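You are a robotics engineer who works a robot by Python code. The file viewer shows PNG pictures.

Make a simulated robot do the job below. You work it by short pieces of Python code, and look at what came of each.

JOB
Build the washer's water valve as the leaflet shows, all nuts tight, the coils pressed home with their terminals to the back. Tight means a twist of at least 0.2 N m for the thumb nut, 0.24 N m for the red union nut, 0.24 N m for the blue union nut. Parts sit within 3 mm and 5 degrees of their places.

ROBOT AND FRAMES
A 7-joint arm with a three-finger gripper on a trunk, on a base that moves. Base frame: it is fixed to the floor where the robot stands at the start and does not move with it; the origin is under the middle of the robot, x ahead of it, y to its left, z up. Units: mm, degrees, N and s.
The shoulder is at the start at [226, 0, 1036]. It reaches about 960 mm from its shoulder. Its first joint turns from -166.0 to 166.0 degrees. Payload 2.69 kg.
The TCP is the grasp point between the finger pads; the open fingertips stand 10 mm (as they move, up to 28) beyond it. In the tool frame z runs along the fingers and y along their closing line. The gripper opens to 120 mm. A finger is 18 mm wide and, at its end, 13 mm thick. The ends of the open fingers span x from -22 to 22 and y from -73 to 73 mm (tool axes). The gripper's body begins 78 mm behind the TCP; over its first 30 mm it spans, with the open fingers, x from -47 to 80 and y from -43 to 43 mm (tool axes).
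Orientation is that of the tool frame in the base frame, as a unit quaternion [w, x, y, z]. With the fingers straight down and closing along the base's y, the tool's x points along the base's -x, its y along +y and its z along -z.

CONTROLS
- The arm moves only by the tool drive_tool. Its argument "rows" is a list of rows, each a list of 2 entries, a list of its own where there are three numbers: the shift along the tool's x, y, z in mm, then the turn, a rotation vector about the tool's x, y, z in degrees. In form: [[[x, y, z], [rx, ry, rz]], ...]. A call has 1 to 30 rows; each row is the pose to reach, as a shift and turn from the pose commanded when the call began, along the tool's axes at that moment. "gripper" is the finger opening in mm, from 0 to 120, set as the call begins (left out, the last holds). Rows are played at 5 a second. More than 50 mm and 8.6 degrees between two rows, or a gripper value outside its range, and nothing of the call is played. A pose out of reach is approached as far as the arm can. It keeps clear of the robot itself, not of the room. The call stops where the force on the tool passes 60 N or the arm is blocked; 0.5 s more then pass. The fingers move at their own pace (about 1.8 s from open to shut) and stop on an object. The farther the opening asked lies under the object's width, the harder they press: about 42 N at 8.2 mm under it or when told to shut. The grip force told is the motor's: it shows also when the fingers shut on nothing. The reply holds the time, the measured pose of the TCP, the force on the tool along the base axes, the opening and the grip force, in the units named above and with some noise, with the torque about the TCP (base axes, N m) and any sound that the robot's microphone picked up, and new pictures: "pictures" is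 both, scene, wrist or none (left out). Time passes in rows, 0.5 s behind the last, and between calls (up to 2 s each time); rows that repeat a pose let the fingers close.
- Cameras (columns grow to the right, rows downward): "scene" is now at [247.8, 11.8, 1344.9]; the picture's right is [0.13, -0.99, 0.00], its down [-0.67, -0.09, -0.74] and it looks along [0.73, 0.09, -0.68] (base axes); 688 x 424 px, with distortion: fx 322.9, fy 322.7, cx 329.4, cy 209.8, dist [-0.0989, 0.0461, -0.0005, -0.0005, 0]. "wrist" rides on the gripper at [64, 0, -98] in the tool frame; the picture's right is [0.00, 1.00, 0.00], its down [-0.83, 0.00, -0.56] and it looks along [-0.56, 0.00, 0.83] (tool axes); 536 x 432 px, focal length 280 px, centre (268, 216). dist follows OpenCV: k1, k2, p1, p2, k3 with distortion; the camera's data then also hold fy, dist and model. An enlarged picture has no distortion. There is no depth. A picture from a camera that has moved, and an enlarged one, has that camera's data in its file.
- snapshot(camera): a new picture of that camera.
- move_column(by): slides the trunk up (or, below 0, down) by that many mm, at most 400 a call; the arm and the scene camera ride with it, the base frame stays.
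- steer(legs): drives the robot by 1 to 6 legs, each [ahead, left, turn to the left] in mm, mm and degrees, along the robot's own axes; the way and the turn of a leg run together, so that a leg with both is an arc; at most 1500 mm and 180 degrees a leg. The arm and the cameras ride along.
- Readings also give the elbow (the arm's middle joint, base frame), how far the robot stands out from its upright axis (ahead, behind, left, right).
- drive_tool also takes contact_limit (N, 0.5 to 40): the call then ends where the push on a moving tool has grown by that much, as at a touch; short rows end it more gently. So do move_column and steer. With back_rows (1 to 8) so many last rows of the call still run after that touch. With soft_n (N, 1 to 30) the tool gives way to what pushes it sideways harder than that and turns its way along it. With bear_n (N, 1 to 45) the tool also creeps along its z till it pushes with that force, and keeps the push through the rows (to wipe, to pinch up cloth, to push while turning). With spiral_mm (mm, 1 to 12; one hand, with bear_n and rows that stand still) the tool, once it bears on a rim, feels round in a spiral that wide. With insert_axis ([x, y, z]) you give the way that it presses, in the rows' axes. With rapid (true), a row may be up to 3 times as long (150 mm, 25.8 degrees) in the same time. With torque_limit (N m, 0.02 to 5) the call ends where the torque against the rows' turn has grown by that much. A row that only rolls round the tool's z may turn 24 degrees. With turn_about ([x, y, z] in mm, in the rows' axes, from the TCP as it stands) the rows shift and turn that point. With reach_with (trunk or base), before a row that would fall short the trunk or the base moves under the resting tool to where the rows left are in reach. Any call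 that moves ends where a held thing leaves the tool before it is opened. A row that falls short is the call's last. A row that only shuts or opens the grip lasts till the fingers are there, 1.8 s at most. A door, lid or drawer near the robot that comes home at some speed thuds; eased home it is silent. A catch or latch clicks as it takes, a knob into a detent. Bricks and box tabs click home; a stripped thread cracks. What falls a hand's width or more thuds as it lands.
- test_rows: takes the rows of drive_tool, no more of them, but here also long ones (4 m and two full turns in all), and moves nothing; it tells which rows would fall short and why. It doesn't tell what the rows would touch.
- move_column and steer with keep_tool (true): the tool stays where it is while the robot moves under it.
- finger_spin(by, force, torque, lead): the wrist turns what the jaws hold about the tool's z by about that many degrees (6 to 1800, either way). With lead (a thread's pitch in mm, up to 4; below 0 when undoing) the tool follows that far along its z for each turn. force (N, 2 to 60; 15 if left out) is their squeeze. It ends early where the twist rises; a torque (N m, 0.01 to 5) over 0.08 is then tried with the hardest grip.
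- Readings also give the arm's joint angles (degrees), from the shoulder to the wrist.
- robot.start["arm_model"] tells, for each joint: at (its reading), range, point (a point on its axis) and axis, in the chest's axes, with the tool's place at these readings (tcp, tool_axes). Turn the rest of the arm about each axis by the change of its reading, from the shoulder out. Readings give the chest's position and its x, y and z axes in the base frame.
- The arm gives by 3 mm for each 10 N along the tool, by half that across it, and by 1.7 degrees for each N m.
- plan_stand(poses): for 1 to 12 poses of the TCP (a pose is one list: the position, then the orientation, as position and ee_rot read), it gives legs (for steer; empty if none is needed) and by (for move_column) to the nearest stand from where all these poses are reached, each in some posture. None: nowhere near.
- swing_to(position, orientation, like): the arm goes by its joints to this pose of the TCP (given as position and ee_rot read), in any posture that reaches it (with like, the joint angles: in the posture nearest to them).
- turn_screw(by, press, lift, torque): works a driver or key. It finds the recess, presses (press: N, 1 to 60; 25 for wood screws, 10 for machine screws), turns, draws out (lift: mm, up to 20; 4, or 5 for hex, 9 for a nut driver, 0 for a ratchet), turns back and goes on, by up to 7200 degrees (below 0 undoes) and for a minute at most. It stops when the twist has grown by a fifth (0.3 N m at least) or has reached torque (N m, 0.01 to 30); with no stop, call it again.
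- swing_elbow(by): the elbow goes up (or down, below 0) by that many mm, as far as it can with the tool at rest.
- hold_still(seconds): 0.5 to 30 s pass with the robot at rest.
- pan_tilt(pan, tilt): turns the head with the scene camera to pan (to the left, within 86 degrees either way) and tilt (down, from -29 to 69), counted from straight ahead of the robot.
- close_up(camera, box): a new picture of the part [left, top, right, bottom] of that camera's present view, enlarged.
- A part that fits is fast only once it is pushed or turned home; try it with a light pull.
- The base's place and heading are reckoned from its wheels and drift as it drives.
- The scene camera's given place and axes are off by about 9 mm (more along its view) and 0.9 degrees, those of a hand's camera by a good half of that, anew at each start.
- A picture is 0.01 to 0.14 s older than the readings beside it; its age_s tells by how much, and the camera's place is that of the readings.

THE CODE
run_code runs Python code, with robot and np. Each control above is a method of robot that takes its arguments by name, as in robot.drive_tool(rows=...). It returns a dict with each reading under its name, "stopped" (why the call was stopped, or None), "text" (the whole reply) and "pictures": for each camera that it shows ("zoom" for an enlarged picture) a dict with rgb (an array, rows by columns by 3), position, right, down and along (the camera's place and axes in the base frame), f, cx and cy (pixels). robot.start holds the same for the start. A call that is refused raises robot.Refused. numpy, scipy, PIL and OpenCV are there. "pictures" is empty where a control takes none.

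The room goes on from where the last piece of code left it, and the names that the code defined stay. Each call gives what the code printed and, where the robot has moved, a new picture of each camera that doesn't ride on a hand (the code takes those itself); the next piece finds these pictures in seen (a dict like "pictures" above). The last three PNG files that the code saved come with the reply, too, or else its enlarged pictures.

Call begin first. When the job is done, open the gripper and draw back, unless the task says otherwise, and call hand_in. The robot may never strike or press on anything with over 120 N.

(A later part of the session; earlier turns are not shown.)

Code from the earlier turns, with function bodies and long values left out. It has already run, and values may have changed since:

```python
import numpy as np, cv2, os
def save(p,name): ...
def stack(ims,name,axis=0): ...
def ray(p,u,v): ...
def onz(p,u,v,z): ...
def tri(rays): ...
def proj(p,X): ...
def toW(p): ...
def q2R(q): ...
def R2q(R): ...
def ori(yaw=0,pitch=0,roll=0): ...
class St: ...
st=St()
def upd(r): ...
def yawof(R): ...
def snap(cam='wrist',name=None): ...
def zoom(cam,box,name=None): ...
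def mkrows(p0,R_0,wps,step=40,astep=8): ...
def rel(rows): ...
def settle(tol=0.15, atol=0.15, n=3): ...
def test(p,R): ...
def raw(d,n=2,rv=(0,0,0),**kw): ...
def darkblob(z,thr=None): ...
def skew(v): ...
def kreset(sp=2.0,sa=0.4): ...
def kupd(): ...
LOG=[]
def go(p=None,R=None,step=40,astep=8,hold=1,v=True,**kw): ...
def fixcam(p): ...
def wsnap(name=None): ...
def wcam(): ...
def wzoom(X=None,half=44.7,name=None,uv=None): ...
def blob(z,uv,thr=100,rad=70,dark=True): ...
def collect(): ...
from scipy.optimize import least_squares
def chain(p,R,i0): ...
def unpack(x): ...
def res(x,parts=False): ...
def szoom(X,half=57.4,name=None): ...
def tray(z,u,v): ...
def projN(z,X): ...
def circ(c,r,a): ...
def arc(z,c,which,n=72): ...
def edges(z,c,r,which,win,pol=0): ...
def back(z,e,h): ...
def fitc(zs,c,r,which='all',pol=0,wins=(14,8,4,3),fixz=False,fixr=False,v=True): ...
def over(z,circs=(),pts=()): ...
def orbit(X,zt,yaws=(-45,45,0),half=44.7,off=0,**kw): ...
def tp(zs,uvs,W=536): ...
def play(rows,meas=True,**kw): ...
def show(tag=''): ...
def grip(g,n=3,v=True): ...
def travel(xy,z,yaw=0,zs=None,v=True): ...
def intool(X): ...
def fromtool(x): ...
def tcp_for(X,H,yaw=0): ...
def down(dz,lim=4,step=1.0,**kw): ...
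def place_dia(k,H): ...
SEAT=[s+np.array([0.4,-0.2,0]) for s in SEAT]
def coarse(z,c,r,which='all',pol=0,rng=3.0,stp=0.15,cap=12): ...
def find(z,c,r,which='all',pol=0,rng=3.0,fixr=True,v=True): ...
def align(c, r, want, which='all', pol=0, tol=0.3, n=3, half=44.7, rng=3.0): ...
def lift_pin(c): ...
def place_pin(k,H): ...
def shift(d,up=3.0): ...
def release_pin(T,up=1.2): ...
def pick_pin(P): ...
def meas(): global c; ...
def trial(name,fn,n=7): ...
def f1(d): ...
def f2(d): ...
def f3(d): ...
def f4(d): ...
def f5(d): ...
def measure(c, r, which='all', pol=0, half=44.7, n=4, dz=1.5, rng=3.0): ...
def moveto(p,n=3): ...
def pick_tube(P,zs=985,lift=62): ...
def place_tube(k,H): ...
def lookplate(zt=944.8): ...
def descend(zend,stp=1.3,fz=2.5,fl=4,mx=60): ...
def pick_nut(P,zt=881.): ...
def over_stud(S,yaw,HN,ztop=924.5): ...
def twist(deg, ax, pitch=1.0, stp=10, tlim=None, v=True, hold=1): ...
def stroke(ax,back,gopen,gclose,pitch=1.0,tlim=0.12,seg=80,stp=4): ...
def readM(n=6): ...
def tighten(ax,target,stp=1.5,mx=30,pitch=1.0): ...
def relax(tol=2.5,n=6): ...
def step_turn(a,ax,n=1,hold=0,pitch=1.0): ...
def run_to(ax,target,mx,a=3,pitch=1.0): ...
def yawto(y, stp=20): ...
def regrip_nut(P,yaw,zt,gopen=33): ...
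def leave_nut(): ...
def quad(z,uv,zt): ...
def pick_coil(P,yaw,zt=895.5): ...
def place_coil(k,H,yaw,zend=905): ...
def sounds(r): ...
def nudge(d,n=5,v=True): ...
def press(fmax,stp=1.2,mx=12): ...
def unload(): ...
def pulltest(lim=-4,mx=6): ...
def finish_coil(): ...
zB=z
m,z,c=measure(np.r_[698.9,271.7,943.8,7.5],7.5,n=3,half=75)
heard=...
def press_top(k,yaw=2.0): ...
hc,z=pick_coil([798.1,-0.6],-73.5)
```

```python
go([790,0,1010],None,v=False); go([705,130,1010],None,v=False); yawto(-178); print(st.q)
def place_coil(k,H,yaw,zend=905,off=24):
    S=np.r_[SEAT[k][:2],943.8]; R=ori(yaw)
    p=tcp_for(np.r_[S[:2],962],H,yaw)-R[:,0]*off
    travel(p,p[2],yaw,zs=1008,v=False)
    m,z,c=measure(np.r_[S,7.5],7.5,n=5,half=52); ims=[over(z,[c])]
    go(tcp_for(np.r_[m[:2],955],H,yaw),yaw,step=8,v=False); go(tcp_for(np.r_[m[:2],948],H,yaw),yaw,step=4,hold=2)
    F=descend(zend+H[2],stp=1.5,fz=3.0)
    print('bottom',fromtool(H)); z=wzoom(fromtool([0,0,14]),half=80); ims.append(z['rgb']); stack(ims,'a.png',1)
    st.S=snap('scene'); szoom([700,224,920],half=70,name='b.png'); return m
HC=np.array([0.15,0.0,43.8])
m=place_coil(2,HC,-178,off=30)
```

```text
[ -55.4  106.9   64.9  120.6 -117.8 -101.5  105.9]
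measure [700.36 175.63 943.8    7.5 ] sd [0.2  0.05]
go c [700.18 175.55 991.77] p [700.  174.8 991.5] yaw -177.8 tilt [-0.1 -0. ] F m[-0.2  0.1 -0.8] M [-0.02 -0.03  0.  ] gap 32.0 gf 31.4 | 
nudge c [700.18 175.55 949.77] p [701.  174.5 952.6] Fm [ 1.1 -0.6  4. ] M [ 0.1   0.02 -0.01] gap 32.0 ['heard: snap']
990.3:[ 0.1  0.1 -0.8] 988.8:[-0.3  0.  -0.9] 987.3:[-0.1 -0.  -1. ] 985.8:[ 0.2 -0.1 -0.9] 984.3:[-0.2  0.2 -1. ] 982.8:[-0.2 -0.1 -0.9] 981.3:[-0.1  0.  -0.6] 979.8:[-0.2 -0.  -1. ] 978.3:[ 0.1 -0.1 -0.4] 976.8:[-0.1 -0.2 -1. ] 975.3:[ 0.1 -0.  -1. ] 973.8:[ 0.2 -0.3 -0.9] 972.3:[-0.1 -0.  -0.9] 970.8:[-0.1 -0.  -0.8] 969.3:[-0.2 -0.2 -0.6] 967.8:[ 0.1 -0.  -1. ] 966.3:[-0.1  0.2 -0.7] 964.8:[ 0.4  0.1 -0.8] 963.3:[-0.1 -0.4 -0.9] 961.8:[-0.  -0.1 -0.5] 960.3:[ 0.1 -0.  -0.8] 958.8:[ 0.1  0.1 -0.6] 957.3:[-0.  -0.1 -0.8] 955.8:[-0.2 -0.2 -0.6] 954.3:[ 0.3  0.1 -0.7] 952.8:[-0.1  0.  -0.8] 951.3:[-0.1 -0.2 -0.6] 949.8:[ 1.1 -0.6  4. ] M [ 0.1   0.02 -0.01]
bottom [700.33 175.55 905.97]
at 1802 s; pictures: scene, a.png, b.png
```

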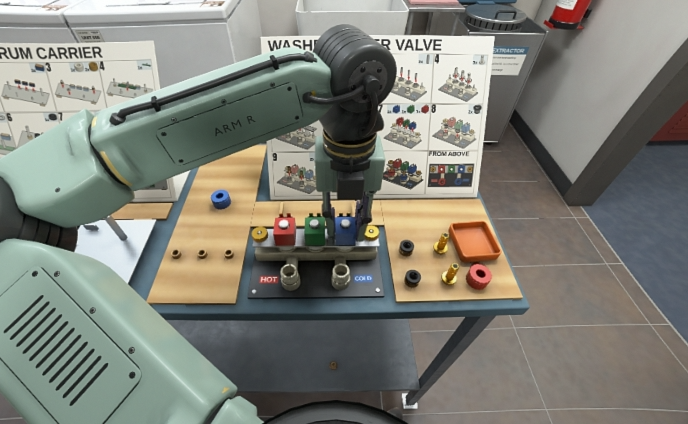

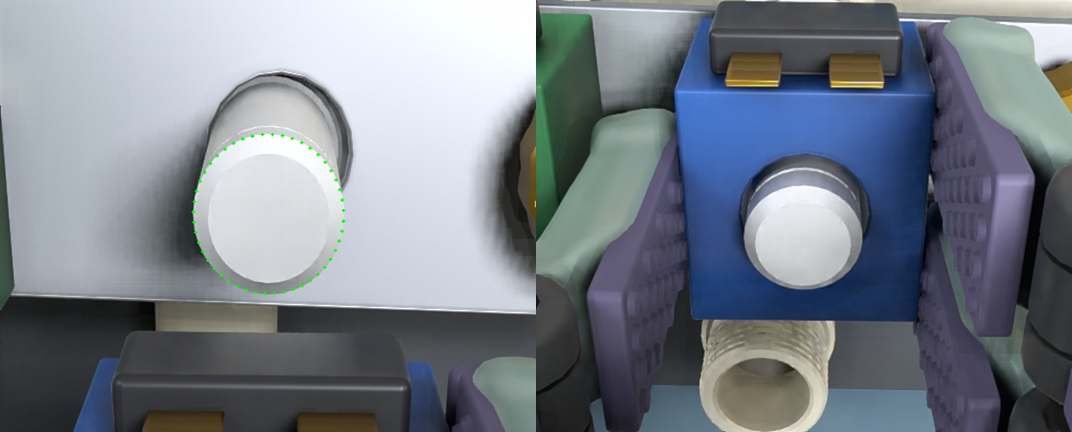

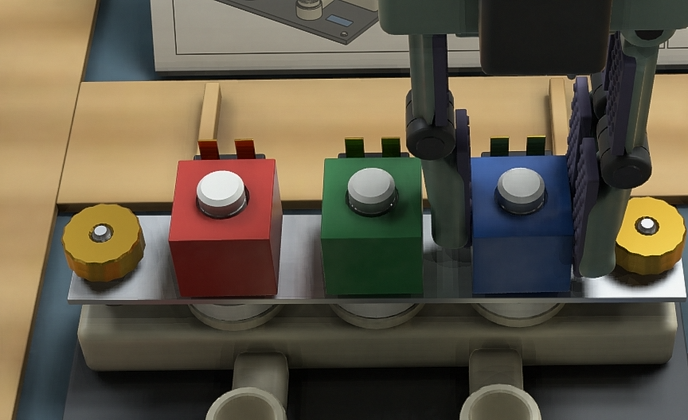

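```python
press(10); moveto(st.cp+[0,0,st.Fm[2]*0.3]); nudge([0,0,0]); grip(36)
r=go(st.cp+[0,0,16],None,step=3,contact_limit=5); go([st.cp[0],st.cp[1],1000],None,step=10,v=False); yawto(0)
grip(80,v=False); go([660,224,990],0,hold=2)
w=wsnap('a.png'); st.S=snap('scene'); szoom([680,224,915],half=75,name='b.png');
szoom([680,40,885],half=50,name='c.png');
```

```text
nudge c [700.18 175.55 948.57] p [701.  174.5 952.6] Fm [ 0.4 -3.   7.5] M [0.1  0.05 0.03] gap 32.0 
nudge c [700.18 175.55 947.37] p [700.9 174.5 952.6] Fm [ 3.1 -2.9  9.2] M [0.14 0.18 0.05] gap 32.0 
nudge c [700.18 175.55 946.17] p [700.9 174.5 952.6] Fm [ 0.5 -2.1 14.4] M [0.19 0.1  0.02] gap 32.0 
nudge c [700.18 175.55 950.49] p [700.9 174.5 952.6] Fm [ 3.  -3.3  2. ] M [0.05 0.03 0.02] gap 32.0 
grip c [700.18 175.55 950.49] p [701.3 175.8 954. ] yaw -177.7 tilt [-0.   0.1] F m[ 0.1  0.  -0. ] M [0. 0. 0.] gap 36.7 gf 0.1 | 
go c [700.16 175.66 966.51] p [700.1 176.3 966.6] yaw -177.7 tilt [-0.   0.1] F [-0.   0.7 -0.2] M [0.   0.   0.01] gap 36.7 gf 0.1 | 
go c [659.96 224.11 990.06] p [659.7 225.  990.5] yaw 0.1 tilt [0.1 0.1] F m[-0.8  0.5 -0.1] M [-0.01  0.02  0.  ] gap 80.4 gf 0.1 |
at 1820 s; pictures: scene, a.png, b.png, c.png
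```

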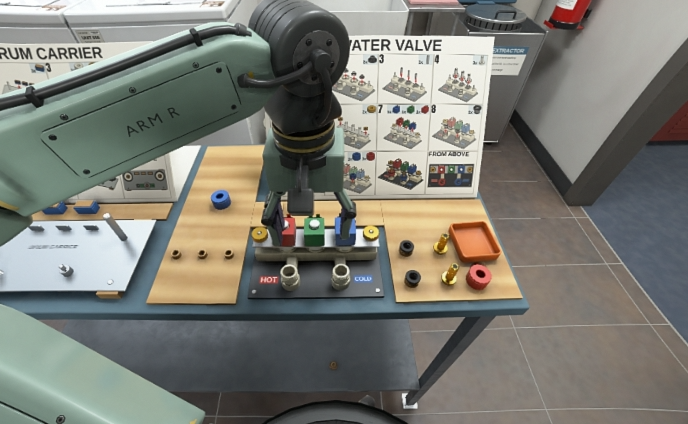

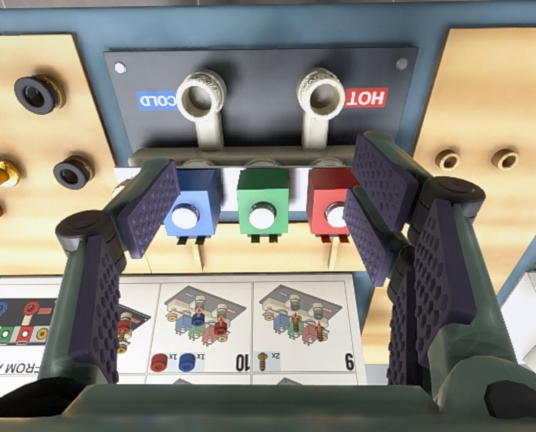

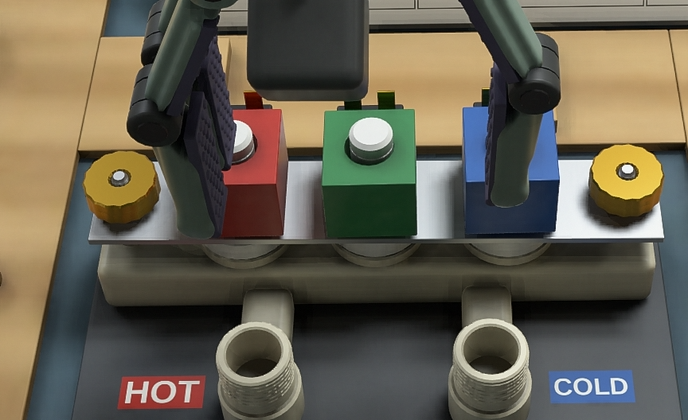

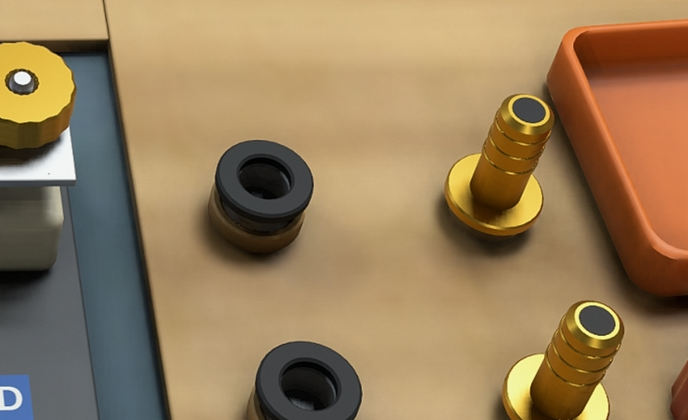

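```python
IN=[onz(w,323,99,905),onz(w,199,101,905)]; print(IN)
ZI={0:[],1:[]}
grip(100,v=False)
for p,y in [([640,224,985],-50),([640,224,985],50),([680,224,985],0),([625,224,985],0)]:
    go(p,y,hold=2,v=False)
    for k in (0,1): ZI[k].append(wzoom(IN[k]-[0,0,3]))
stack([z['rgb'] for z in ZI[0]],'a.png',1); stack([z['rgb'] for z in ZI[1]],'b.png',1)
grip(60,v=False); go([680,69,990],0,v=False)
zF=orbit([703,69,878],975)
stack([z['rgb'] for z in zF],'c.png',1)
```

```text
[array([636.64, 259.54, 905.  ]), array([639.46, 183.44, 905.  ])]
at 1840 s; pictures: scene, c.png
```

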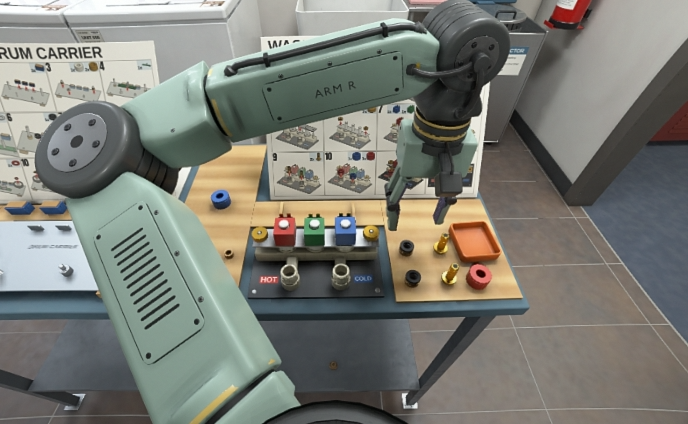

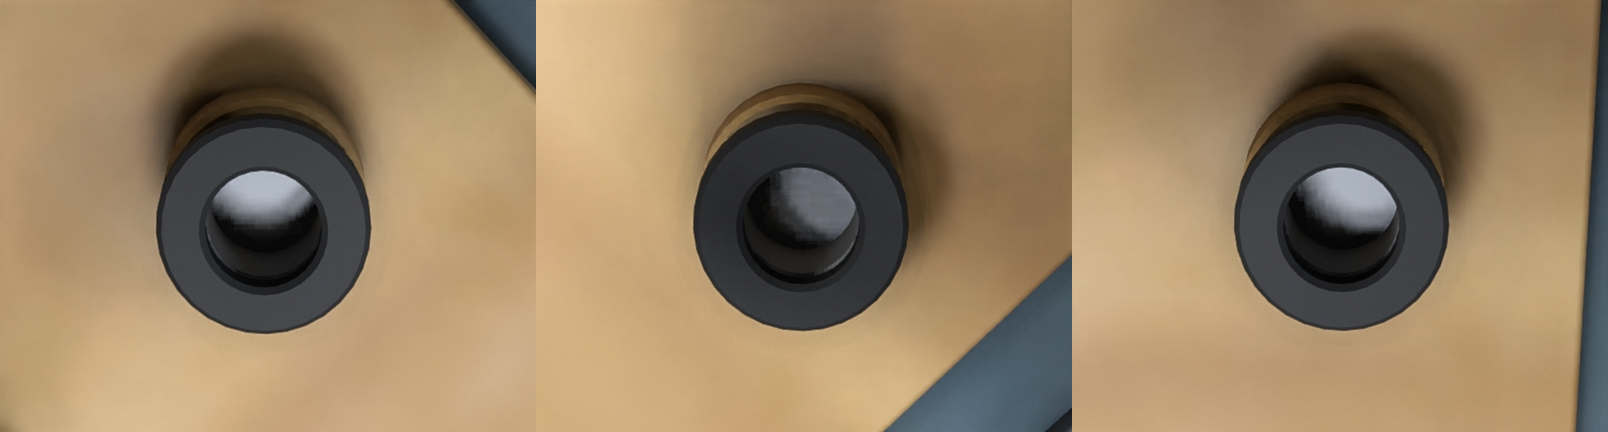

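```python
c=tp(zF,[(263,230),(801,227),(1341,227)]); f1=fitc(zF,c-[0,0,0.5],12.3,'far',pol=1,wins=(8,4,3)); f2=fitc(zF,c,7.3,'all',wins=(6,4,3),pol=1)
f3=fitc(zF,np.r_[f1[:2],879],f1[3],(-60,60),pol=1,fixr=True,wins=(8,4,3))
stack([over(z,[f1,f2,f3]) for z in zF],'c.png',1)
for k,n in ((0,'a.png'),(1,'b.png')):
    stack([cv2.resize(over(z,pts=[IN[k]]),None,fx=0.75,fy=0.75) for z in ZI[k]],n,1)
```

```text
tri [702.81  68.78 882.99] [0.25, 0.28, 0.39]
fit [702.89  68.62 882.25  12.36] n [36, 36, 24] med res 0.12
fit [702.74  68.79 882.41   6.91] n [65, 68, 59] med res 0.11
fit [702.41  68.68 881.37  12.36] n [34, 26, 20] med res 0.15
at 1840 s; pictures: c.png, a.png, b.png
```

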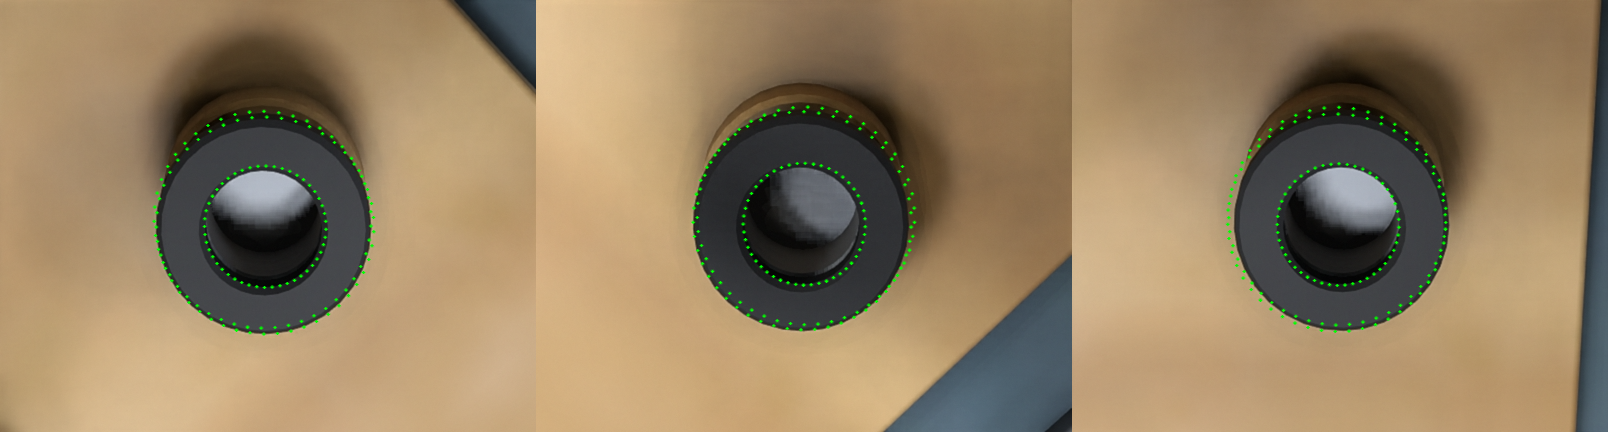

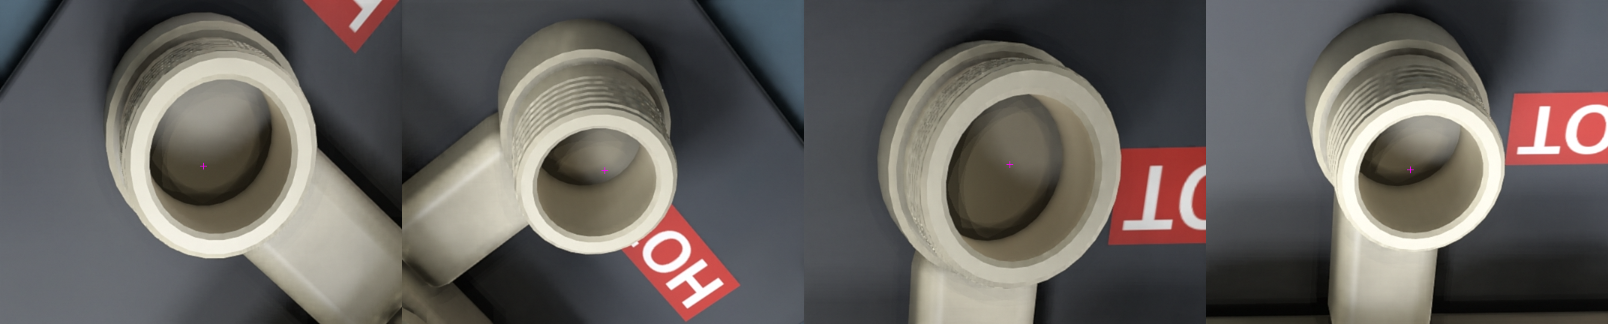

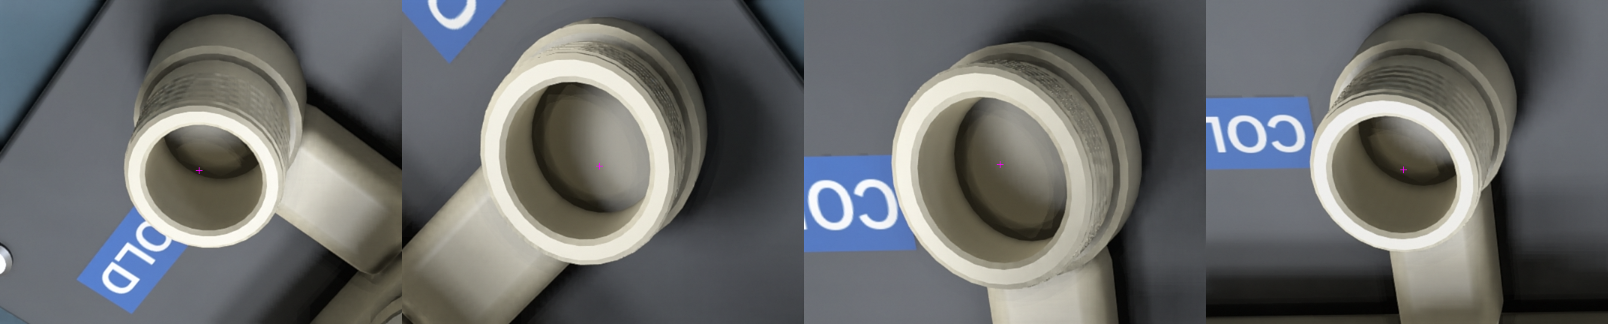

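```python
UV={0:[(222,156),(597,183),(1022,174),(1420,174)],1:[(205,178),(576,160),(988,177),(1397,174)]}
INF=[]
for k in (0,1):
    x,e=tri([ray(z,(u-402*i)/0.75,v/0.75) for i,(z,(u,v)) in enumerate(zip(ZI[k],UV[k]))]); print(x,e)
    a=fitc(ZI[k],x,10.0,'all',pol=1,wins=(8,4,3)); b=fitc(ZI[k],a[:3],12.3,'all',pol=-1,wins=(6,4,3)); c=fitc(ZI[k],a[:3]-[0,0,0.8],13.2,'far',pol=-1,wins=(5,3))
    INF.append(a); stack([cv2.resize(over(z,[a,b,c]),None,fx=0.75,fy=0.75) for z in ZI[k]],'ab'[k]+'.png',1)
```

```text
[638.43 261.75 902.42] [0.31, 0.9, 0.55, 0.14]
fit [638.81 261.86 901.86   9.45] n [47, 39, 47, 72] med res 0.10
fit [638.9  261.87 901.53  12.64] n [43, 52, 57, 67] med res 0.12
fit [638.65 261.68 902.48  12.54] n [14, 18, 29, 29] med res 0.07
[641.7  181.22 901.44] [0.08, 0.45, 0.53, 0.36]
fit [641.69 181.39 902.04   9.41] n [72, 46, 71, 72] med res 0.11
fit [641.66 181.26 901.82  12.66] n [68, 52, 57, 66] med res 0.08
fit [641.52 181.42 901.98  12.78] n [36, 32, 20, 31] med res 0.10
at 1840 s; pictures: a.png, b.png
```

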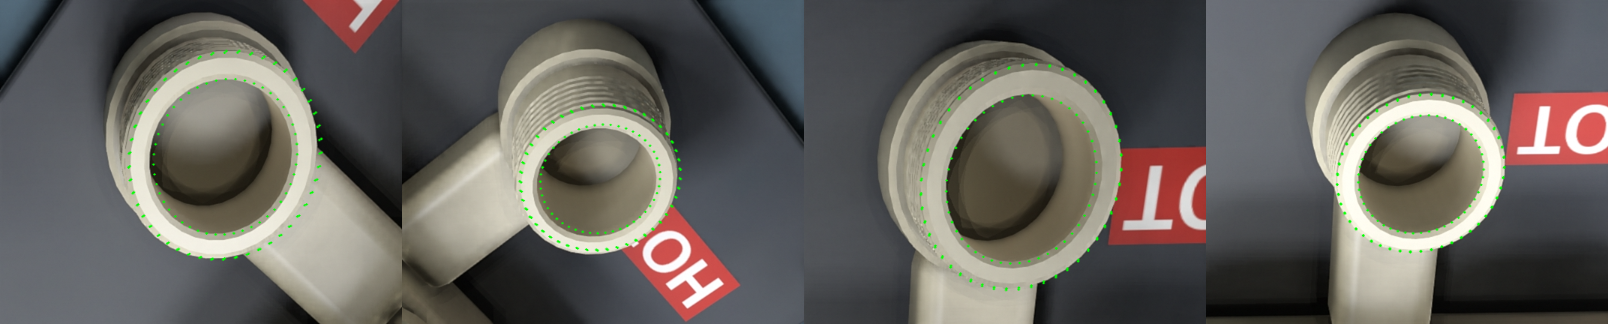

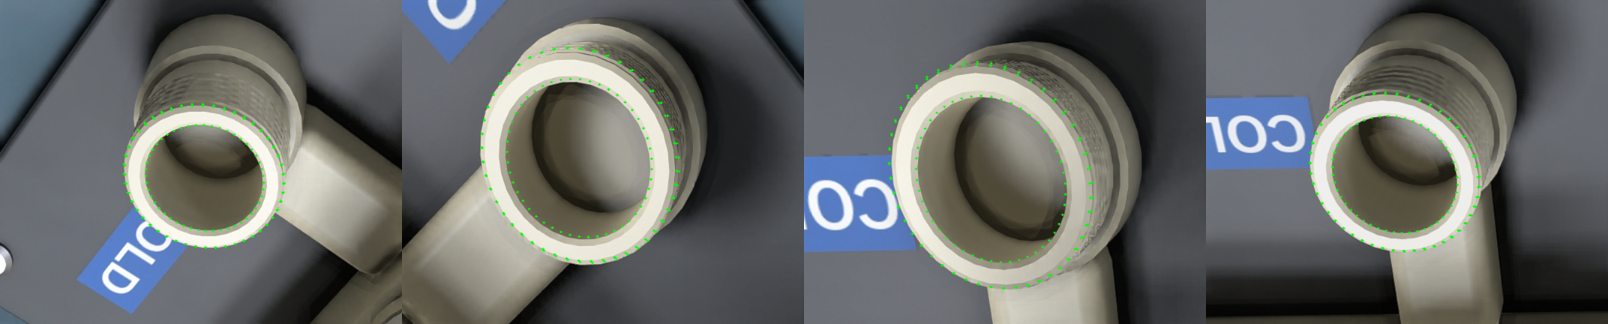

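```python
def pick_filter(P,zt=882.2):
    grip(36,v=False); travel(P[:2],930,0,zs=975,v=False)
    z=wzoom(np.r_[P[:2],zt]); c=find(z,np.r_[P[:2],zt],12.3,(70,290),pol=1,rng=4); ims=[over(z,[c])]
    go([c[0],c[1]-0.5,910.5],0,step=4,hold=2,contact_limit=4)
    m,z,c=measure(c,12.3,(70,290),pol=1,half=52); ims.append(over(z,[c]))
    moveto([m[0]-0.1,m[1]-0.5,904.0]); h=intool(m); grip(20)
    go(st.cp+[0,0,14],None,step=2,v=False); go(st.cp+[0,0,40],None,step=15,hold=2)
    z=wzoom(fromtool(h),half=52); ct=find(z,fromtool(h),12.3,'all',rng=2); ci=find(z,fromtool(h),6.9,'all',rng=2); print(intool(ct),intool(ci))
    ims.append(over(z,[ct,ci])); stack(ims,'a.png',1); szoom(fromtool(h),half=30,name='b.png'); return intool(ct)
hf=pick_filter([702.8,68.7])
```

```text
fit [703.89  69.62 882.2   12.3 ] n [36] med res 0.01
go c [703.92  69.08 910.6 ] p [704.1  68.8 911.4] yaw -0.3 tilt [ 0.2 -0.3] F m[ 0.  -0.   0.2] M [ 0.03 -0.02  0.02] gap 36.0 gf 0.0 | 
measure [703.26  69.21 882.2   12.3 ] sd [0.09 0.02]
grip c [703.16  68.71 904.  ] p [703.5  68.5 904.6] yaw -0.3 tilt [ 0.2 -0.3] F m[ 0.   0.1 -0. ] M [-0.01 -0.04  0.  ] gap 22.8 gf 9.0 | 
go c [703.07  68.59 958.12] p [703.5  69.1 959.2] yaw -0.3 tilt [ 0.1 -0.3] F m[-0.3 -0.1  0.6] M [-0.    0.01 -0.01] gap 19.9 gf 0.1 | 
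fit [700.99  69.23 936.32  12.3 ] n [30] med res 0.12
Traceback (most recent call last):
  File "code110", line 9, in pick_filter
    z=wzoom(fromtool(h),half=52); ct=find(z,fromtool(h),12.3,'all',rng=2); ci=find(z,fromtool(h),6.9,'all',rng=2); print(intool(ct),intool(ci))
                                                                              ~~~~^^^^^^^^^^^^^^^^^^^^^^^^^^^^^^^
  File "code45", line 17, in find
    c=coarse(z,c,r,which,pol,rng); return fitc([z],c,r,which,pol,wins=(4,3),fixz=True,fixr=fixr,v=v)
                                          ~~~~^^^^^^^^^^^^^^^^^^^^^^^^^^^^^^^^^^^^^^^^^^^^^^^^^^^^^^
  File "code18", line 33, in fitc
    s=least_squares(f,x[free],loss='soft_l1',f_scale=0.12); x[free]=s.x
  File "code18", line 32, in f
    return np.concatenate([np.linalg.norm(back(z,e,xx[2])[:,:2]-xx[:2],axis=1)-xx[3] for z,e in zip(zs,E) if len(e)])
           ~~~~~~~~~~~~~~^^^^^^^^^^^^^^^^^^^^^^^^^^^^^^^^^^^^^^^^^^^^^^^^^^^^^^^^^^^^^^^^^^^^^^^^^^^^^^^^^^^^^^^^^^^^
ValueError: need at least one array to concatenate
at 1852 s; pictures: scene, 2673_zoom.png, 2675_zoom.png, 2681_zoom.png
```

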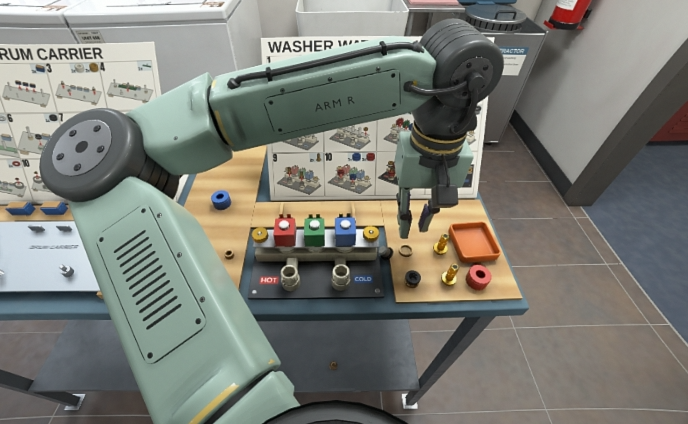

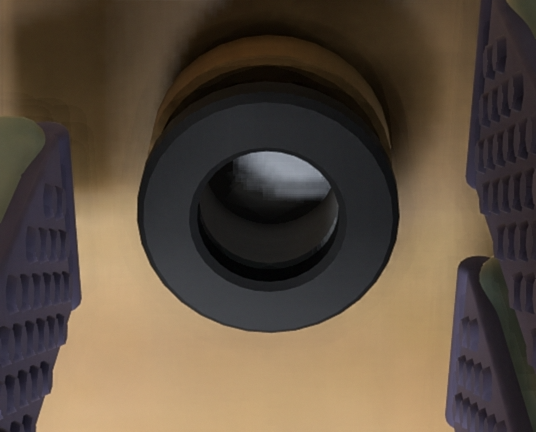

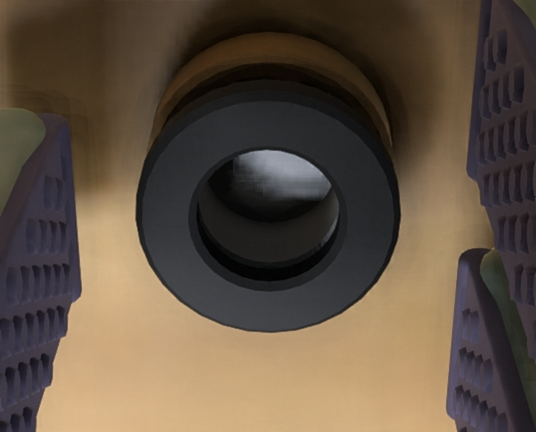

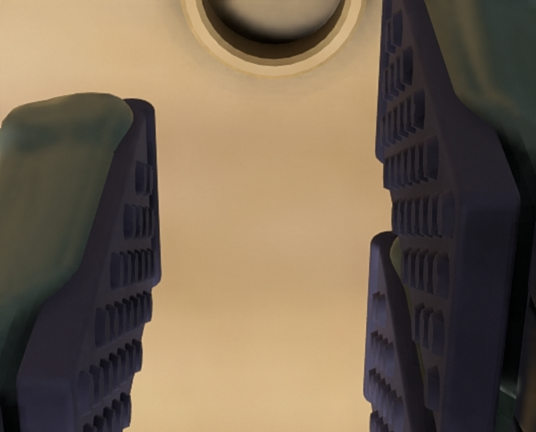

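```python
print([ (round(l['p'][2],1),l['odd']) for l in LOG[-5:]]); print(st.r['text'])
st.S=snap('scene'); z=zoom('scene',[360,235,420,272],'a.png')
grip(70,v=False); go([690,95,985],0,hold=2)
w=wsnap('b.png'); X=onz(st.S,386,253,872); print(X)
z=wzoom([695,102,872],half=70,name='c.png')
```

```text
[(np.float64(904.6), False), (np.float64(904.6), False), (np.float64(904.6), False), (np.float64(917.8), False), (np.float64(959.2), False)]
clock: 1851.5
position: [688.1, -161.9, 959.2]
ee_rot: [0.0, 0.166, 0.986, -0.003]
contact_force: [0.4, 1.0, 1.0]
mean force: [-0.31, -0.04, 0.62]
moment: [0.0, 0.01, -0.01]
finger_gap: 19.9
grip_force: 0.1
joint angles: [-45.1, 102.0, 70.5, 122.9, -110.7, -99.0, -81.4]
elbow: [717.0, 194.3, 1125.3]
joints allow a turn about the tool's z of: [250.0, -100.0]
trunk travel left (down, up): [-615.0, -2.0]
robot x, y, heading: [178.8, 139.2, -18.9]
stands out: [628.0, 306.0, 306.0, 306.0]
chest position: [294.8, 99.4, 1036.9]
chest axes: [[0.9462, -0.3237, -0.0001], [0.3237, 0.9462, 0.0], [0.0001, 0.0, 1.0]]
head pan, tilt: [0.1, 48.0]
go c [690.    94.94 985.08] p [690.   94.3 985.9] yaw -0.3 tilt [0. 0.] F m[-0.5  0.3  0.6] M [-0.   -0.02 -0.01] gap 70.1 gf 0.0 | 
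[683.71  92.33 872.  ]
at 1854 s; pictures: scene, a.png, b.png, c.png
```

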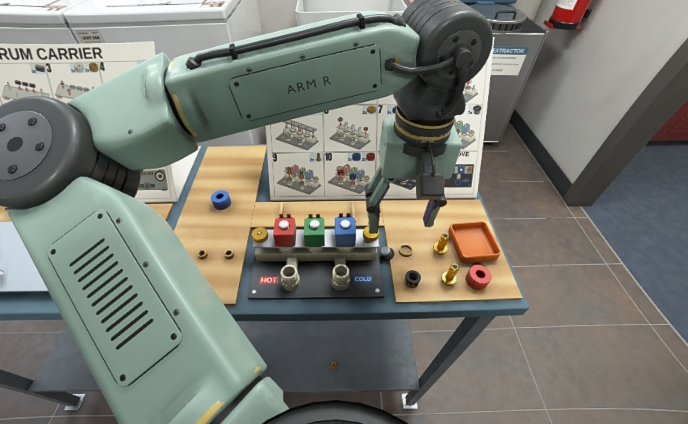

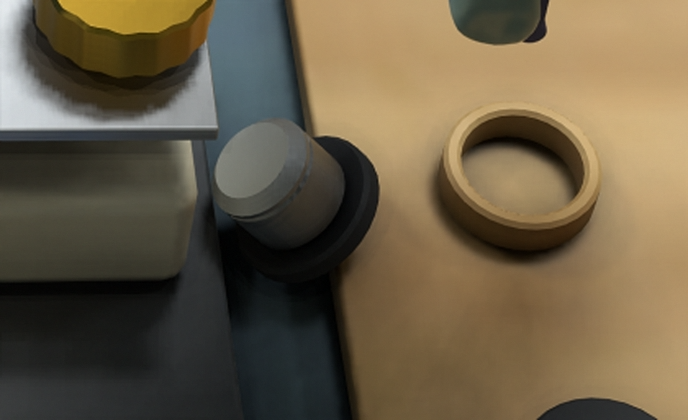

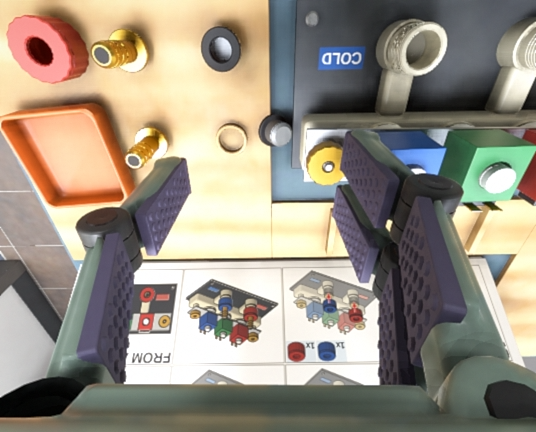

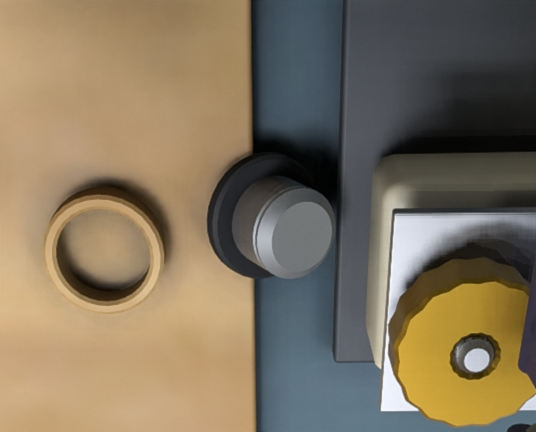

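```python
FX=np.array([697.,102,872])
ZFa=[]
for p,y in [([697,100,985],0),([697,95,985],-90),([697,95,985],75),([650,100,985],0)]:
    go(p,y,hold=2,v=False); ZFa.append(wzoom(FX))
stack([z['rgb'] for z in ZFa[:2]],'a.png',1); stack([z['rgb'] for z in ZFa[2:]],'b.png',1)
```

```text
at 1865 s; pictures: scene, a.png, b.png
```

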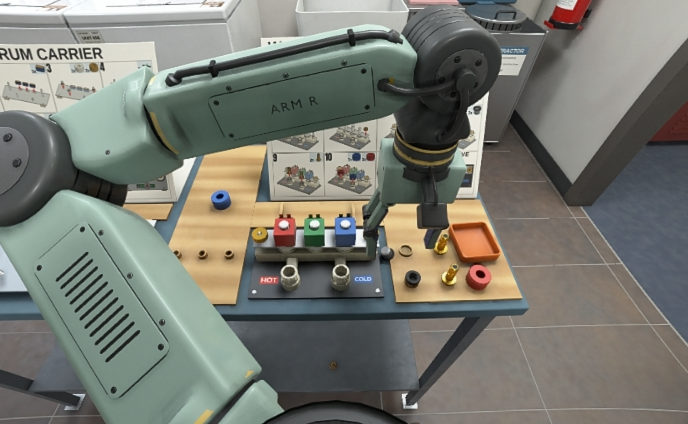

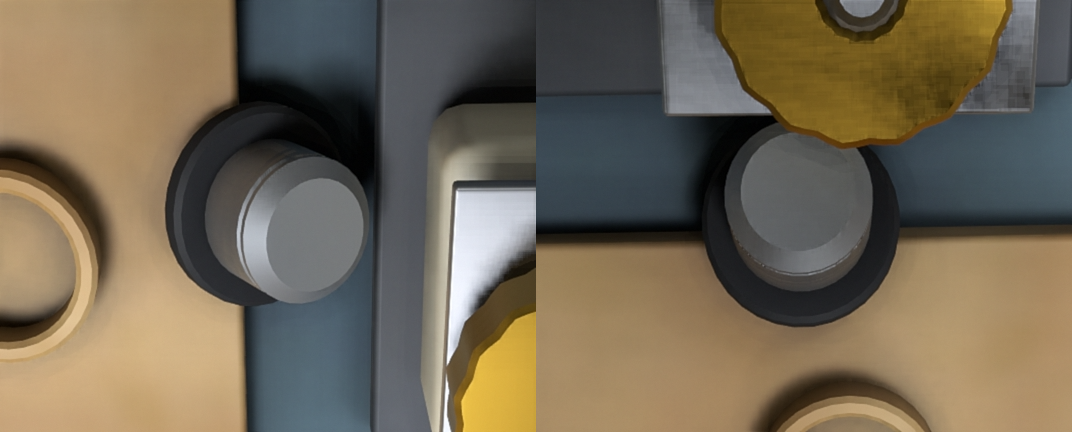

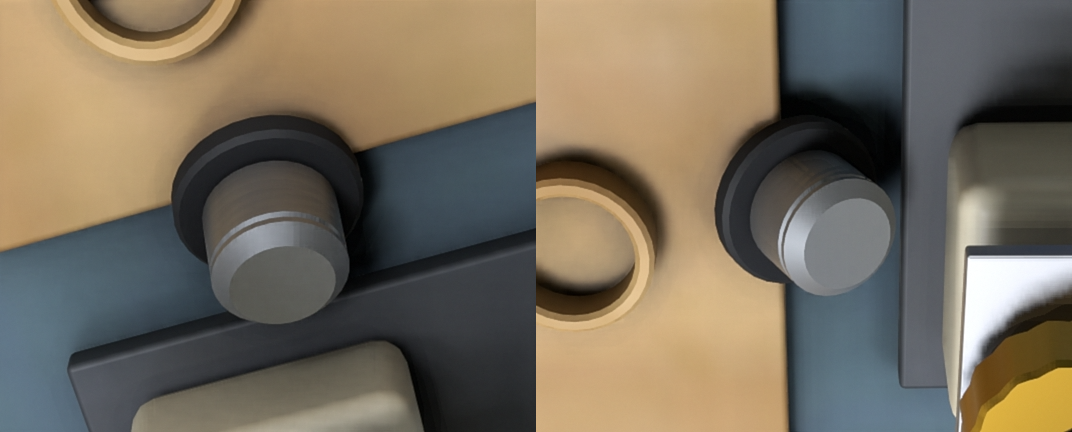

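```python
def basis(n):
    n=np.array(n,float)/np.linalg.norm(n); a=np.cross(n,[1,0,0]) if abs(n[0])<0.9 else np.cross(n,[0,1,0]); a/=np.linalg.norm(a); return a,np.cross(n,a),n
def circ3(c,n,r,k=60):
    a,b,n=basis(n); t=np.linspace(0,2*np.pi,k,endpoint=False); return np.array(c)+r*(np.outer(np.cos(t),a)+np.outer(np.sin(t),b))
def over3(z,cs):
    im=z['rgb'].copy()
    for c,n,r in cs:
        for q in projN(z,circ3(c,n,r)): cv2.circle(im,(int(q[0]*4),int(q[1]*4)),4,(0,255,0),-1,cv2.LINE_AA,2)
    return im
def cres(z,pts,c,n,r):
    n=np.array(n)/np.linalg.norm(n); out=[]
    P=projN(z,circ3(c,n,r,720))
    for p in pts: 
        d=np.linalg.norm(P-p,axis=1); k=d.argmin(); s=np.sign(np.linalg.norm(p-P.mean(0))-np.linalg.norm(P[k]-P.mean(0))); t=P[(k+1)%720]-P[k-1]; t/=np.linalg.norm(t); out.append(s*abs((p-P[k])@[t[1],-t[0]]))
    return out
B,e=tri([ray(z,*uv) for z,uv in zip(ZFa,[(314,226),(263,186),(284,284),(311,240)])]); print(B,e)
# hand-picked points: cup bottom flat / washer under-face outer edge / washer far (top-face) silhouette / cup root
bot={0:[(266,235),(363,218),(322,177),(304,275)],1:[(204,190),(322,184),(263,241)],2:[(233,290),(336,278),(280,246),(289,323)],3:[(268,248),(354,230),(320,197),(301,282)]}
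wu={0:[(182,208),(203,148),(250,116),(200,268)],2:[(186,205),(210,155),(265,134),(320,147),(349,185)],3:[(194,212),(215,160),(260,130),(212,260)]}
wt={0:[(165,210),(185,143),(230,108),(182,265)],2:[(190,150),(225,125),(275,115),(325,128)],3:[(178,212),(198,152),(235,123),(196,258)]}
root={0:[(205,215),(222,165),(258,141)],2:[(213,190),(268,160),(320,178)],3:[(214,218),(230,172),(270,151)]}
def f(x):
    B=x[:3]; n=np.array([x[3],x[4],1.]); n/=np.linalg.norm(n); L,rb,rw,tw,rc=x[5:10]; r=[]
    for k,p in bot.items(): r+=cres(ZFa[k],np.array(p,float),B,n,rb)
    for k,p in wu.items(): r+=cres(ZFa[k],np.array(p,float),B-n*L,n,rw-0.6)
    for k,p in wt.items(): r+=cres(ZFa[k],np.array(p,float),B-n*(L+tw),n,rw)
    for k,p in root.items(): r+=cres(ZFa[k],np.array(p,float),B-n*L,n,rc)
    return r+[(rw-12.3)*10]
s=least_squares(f,np.r_[B,0,0.45,13,6.8,12.3,2.5,8.9],diff_step=1e-4,loss='soft_l1',f_scale=2); x=s.x; print(x,np.std(s.fun))
FB=x[:3]; FN=np.array([x[3],x[4],1.]); FN/=np.linalg.norm(FN); L=x[5]; print('tilt',np.degrees(np.arccos(FN[2])),'washer underside centre',FB-FN*L)
cs=[(FB,FN,x[6]),(FB-FN*L,FN,x[7]-0.6),(FB-FN*(L+x[8]),FN,x[7]),(FB-FN*L,FN,x[9])]
stack([over3(z,cs) for z in ZFa[:2]],'a.png',1); stack([over3(z,cs) for z in ZFa[2:]],'b.png',1)
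z=ZFa[0]; print('plate corner',onz(z,453,182,908),'body corner',onz(z,432,130,890),'base edge',onz(z,378,200,865),'mat edge',onz(z,238,60,865.5))
```

```text
[696.14 107.7  880.68] [0.56, 0.35, 0.41, 0.15]
[696.23 107.85 880.99  -0.04   0.54  13.63   6.49  11.77   3.17   7.86] 2.8423800198252778
tilt 28.30644880185381 washer underside centre [696.73 101.41 868.98]
plate corner [683.1 120.5 908. ] body corner [682.24 119.76 890.  ] base edge [696.64 116.   865.  ] mat edge [680.25  98.03 865.5 ]
at 1865 s; pictures: a.png, b.png
```

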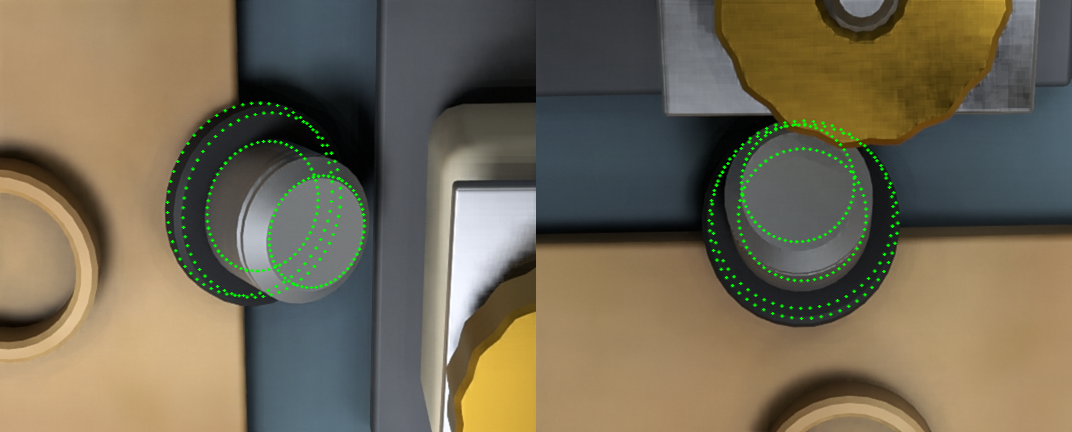

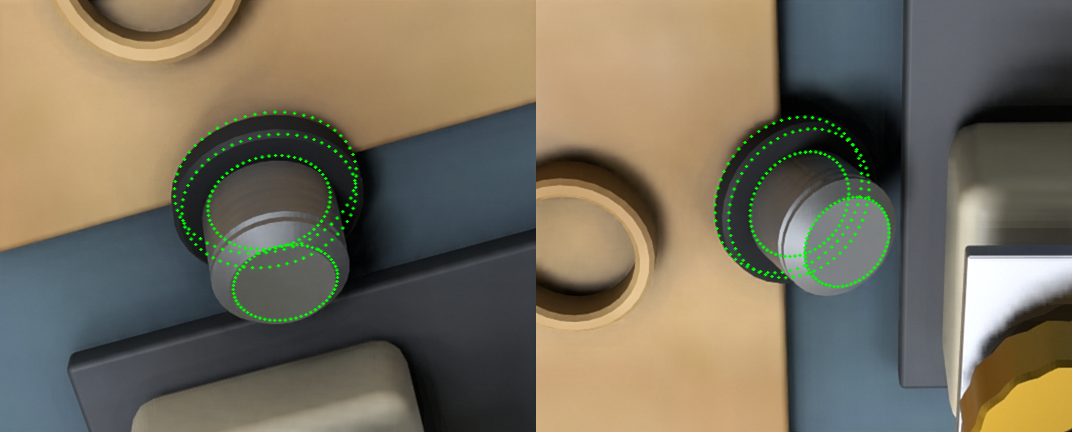

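```python
P=onz(w,221,49,882.5); print(P)
zt=882.5
grip(34,v=False); travel(P[:2],930,0,zs=975,v=False)
z=wzoom(np.r_[P[:2],zt]); c=find(z,np.r_[P[:2],zt],12.3,(70,290),pol=1,rng=5); ims=[over(z,[c])]
go([c[0],c[1]-0.5,908],0,step=4,hold=2,contact_limit=4)
m,z,c=measure(c,12.3,(70,290),pol=1,half=52); 
moveto([m[0]-0.1,m[1]-0.5,902]); F=descend(900.2,stp=1.0,fz=1.5)
h=intool(m); print(h)
z=wzoom(fromtool(h),half=52); ims.append(over(z,[m]))
grip(20); z=wzoom(fromtool(h),half=52); ims.append(z['rgb']); stack(ims,'a.png',1)
go(st.cp+[0,0,4],None,step=1,hold=3); z=wzoom(fromtool(h),half=52,name='b.png'); st.S=snap('scene'); szoom(fromtool(h),half=25,name='c.png');
```

```text
[642.68  67.27 882.5 ]
fit [643.52  66.74 882.5   12.3 ] n [36] med res 0.04
go c [643.55  66.34 907.9 ] p [643.8  67.4 906.8] yaw 0.1 tilt [ 0.1 -0.1] F m[ 0.5  0.4 -0.4] M [-0.01  0.02  0.02] gap 34.1 gf 0.1 | 
measure [643.11  66.65 882.5   12.3 ] sd [0.16 0.02]
901.0:[-0.4  0.1 -0.2] 900.0:[-0.1  0.   0.1] M [ 0.    0.   -0.02]
[-0.1  0.5 17.5]
grip c [643.01  66.15 900.  ] p [644.   65.6 901.1] yaw 0.1 tilt [ 0.1 -0.1] F m[ 0.2 -1.3  0.3] M [-0.03 -0.02 -0.02] gap 22.7 gf 7.8 | 
go c [642.92  66.12 904.02] p [642.1  65.9 904.2] yaw 0.1 tilt [ 0.1 -0.1] F m[-0.1  0.  -0.1] M [-0.04 -0.01  0.  ] gap 22.7 gf 7.6 |
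at 1880 s; pictures: scene, a.png, b.png, c.png
```

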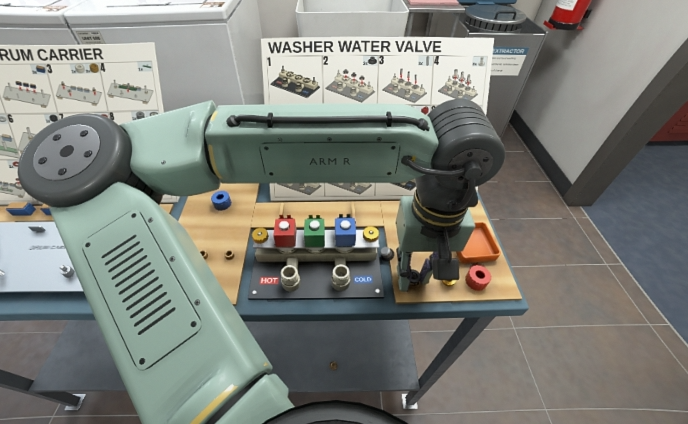

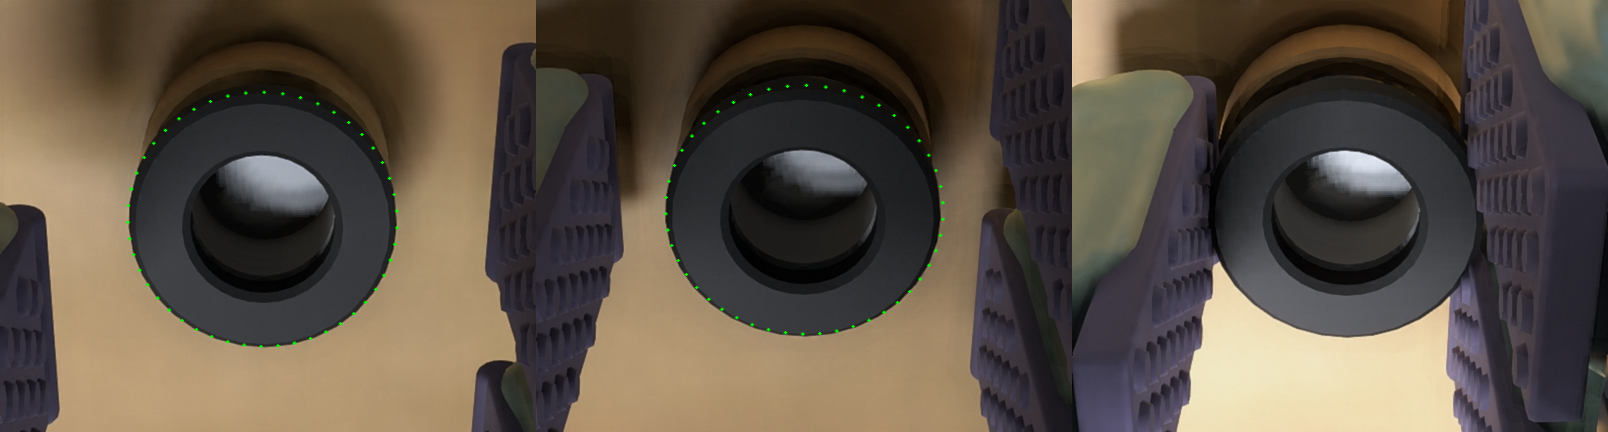

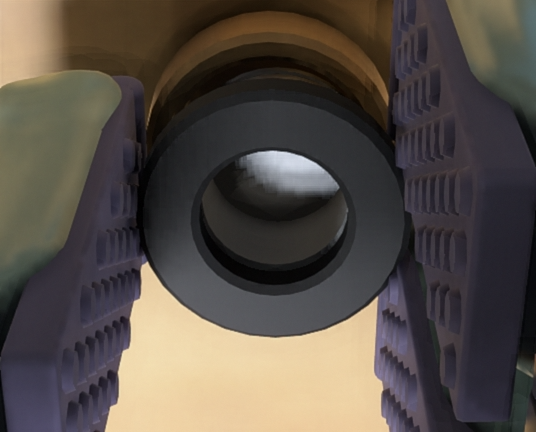

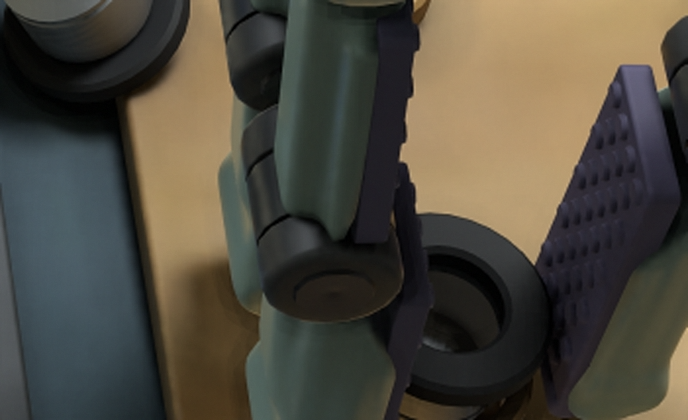

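```python
def inhand():
    z=wzoom(fromtool(h),half=52); a=find(z,fromtool(h),12.3,(100,260),pol=1,rng=2,v=False); b=find(z,fromtool(h),6.7,(-70,70),rng=2,v=False); print(intool(a),intool(b),st.gap,st.gf); return z
inhand(); upd(robot.hold_still(seconds=4)); inhand()
for i in range(2):
    moveto(st.cp+[0,0,-2.5],n=1); moveto(st.cp+[0,0,2.5],n=2); inhand()
grip(18); z1=inhand(); upd(robot.hold_still(seconds=4)); inhand()
for i in range(2):
    moveto(st.cp+[0,0,-2.5],n=1); moveto(st.cp+[0,0,2.5],n=2); z=inhand()
stack([z1['rgb'],z['rgb']],'a.png',1)
```

```text
[-0.38  1.07 17.5 ] [-0.48  0.95 17.5 ] 22.7 7.6
[-0.38  1.09 17.5 ] [-0.48  0.95 17.5 ] 22.7 7.2
[-0.38  1.08 17.5 ] [-0.48  0.96 17.5 ] 22.7 7.6
[-0.38  1.1  17.5 ] [-0.49  0.96 17.5 ] 22.7 7.7
grip c [642.92  66.12 904.02] p [643.2  65.7 904.5] yaw 0.1 tilt [ 0.1 -0.1] F m[-0.2  0.   0.2] M [ 0.   -0.04 -0.01] gap 22.7 gf 19.5 | 
[-0.44  1.11 17.5 ] [-0.53  0.95 17.5 ] 22.7 19.5
[-0.44  1.12 17.5 ] [-0.54  0.97 17.5 ] 22.7 19.2
[-0.44  1.12 17.5 ] [-0.53  0.97 17.5 ] 22.7 19.2
[-0.44  1.12 17.5 ] [-0.53  0.97 17.5 ] 22.7 19.2
at 1893 s; pictures: scene, a.png
```

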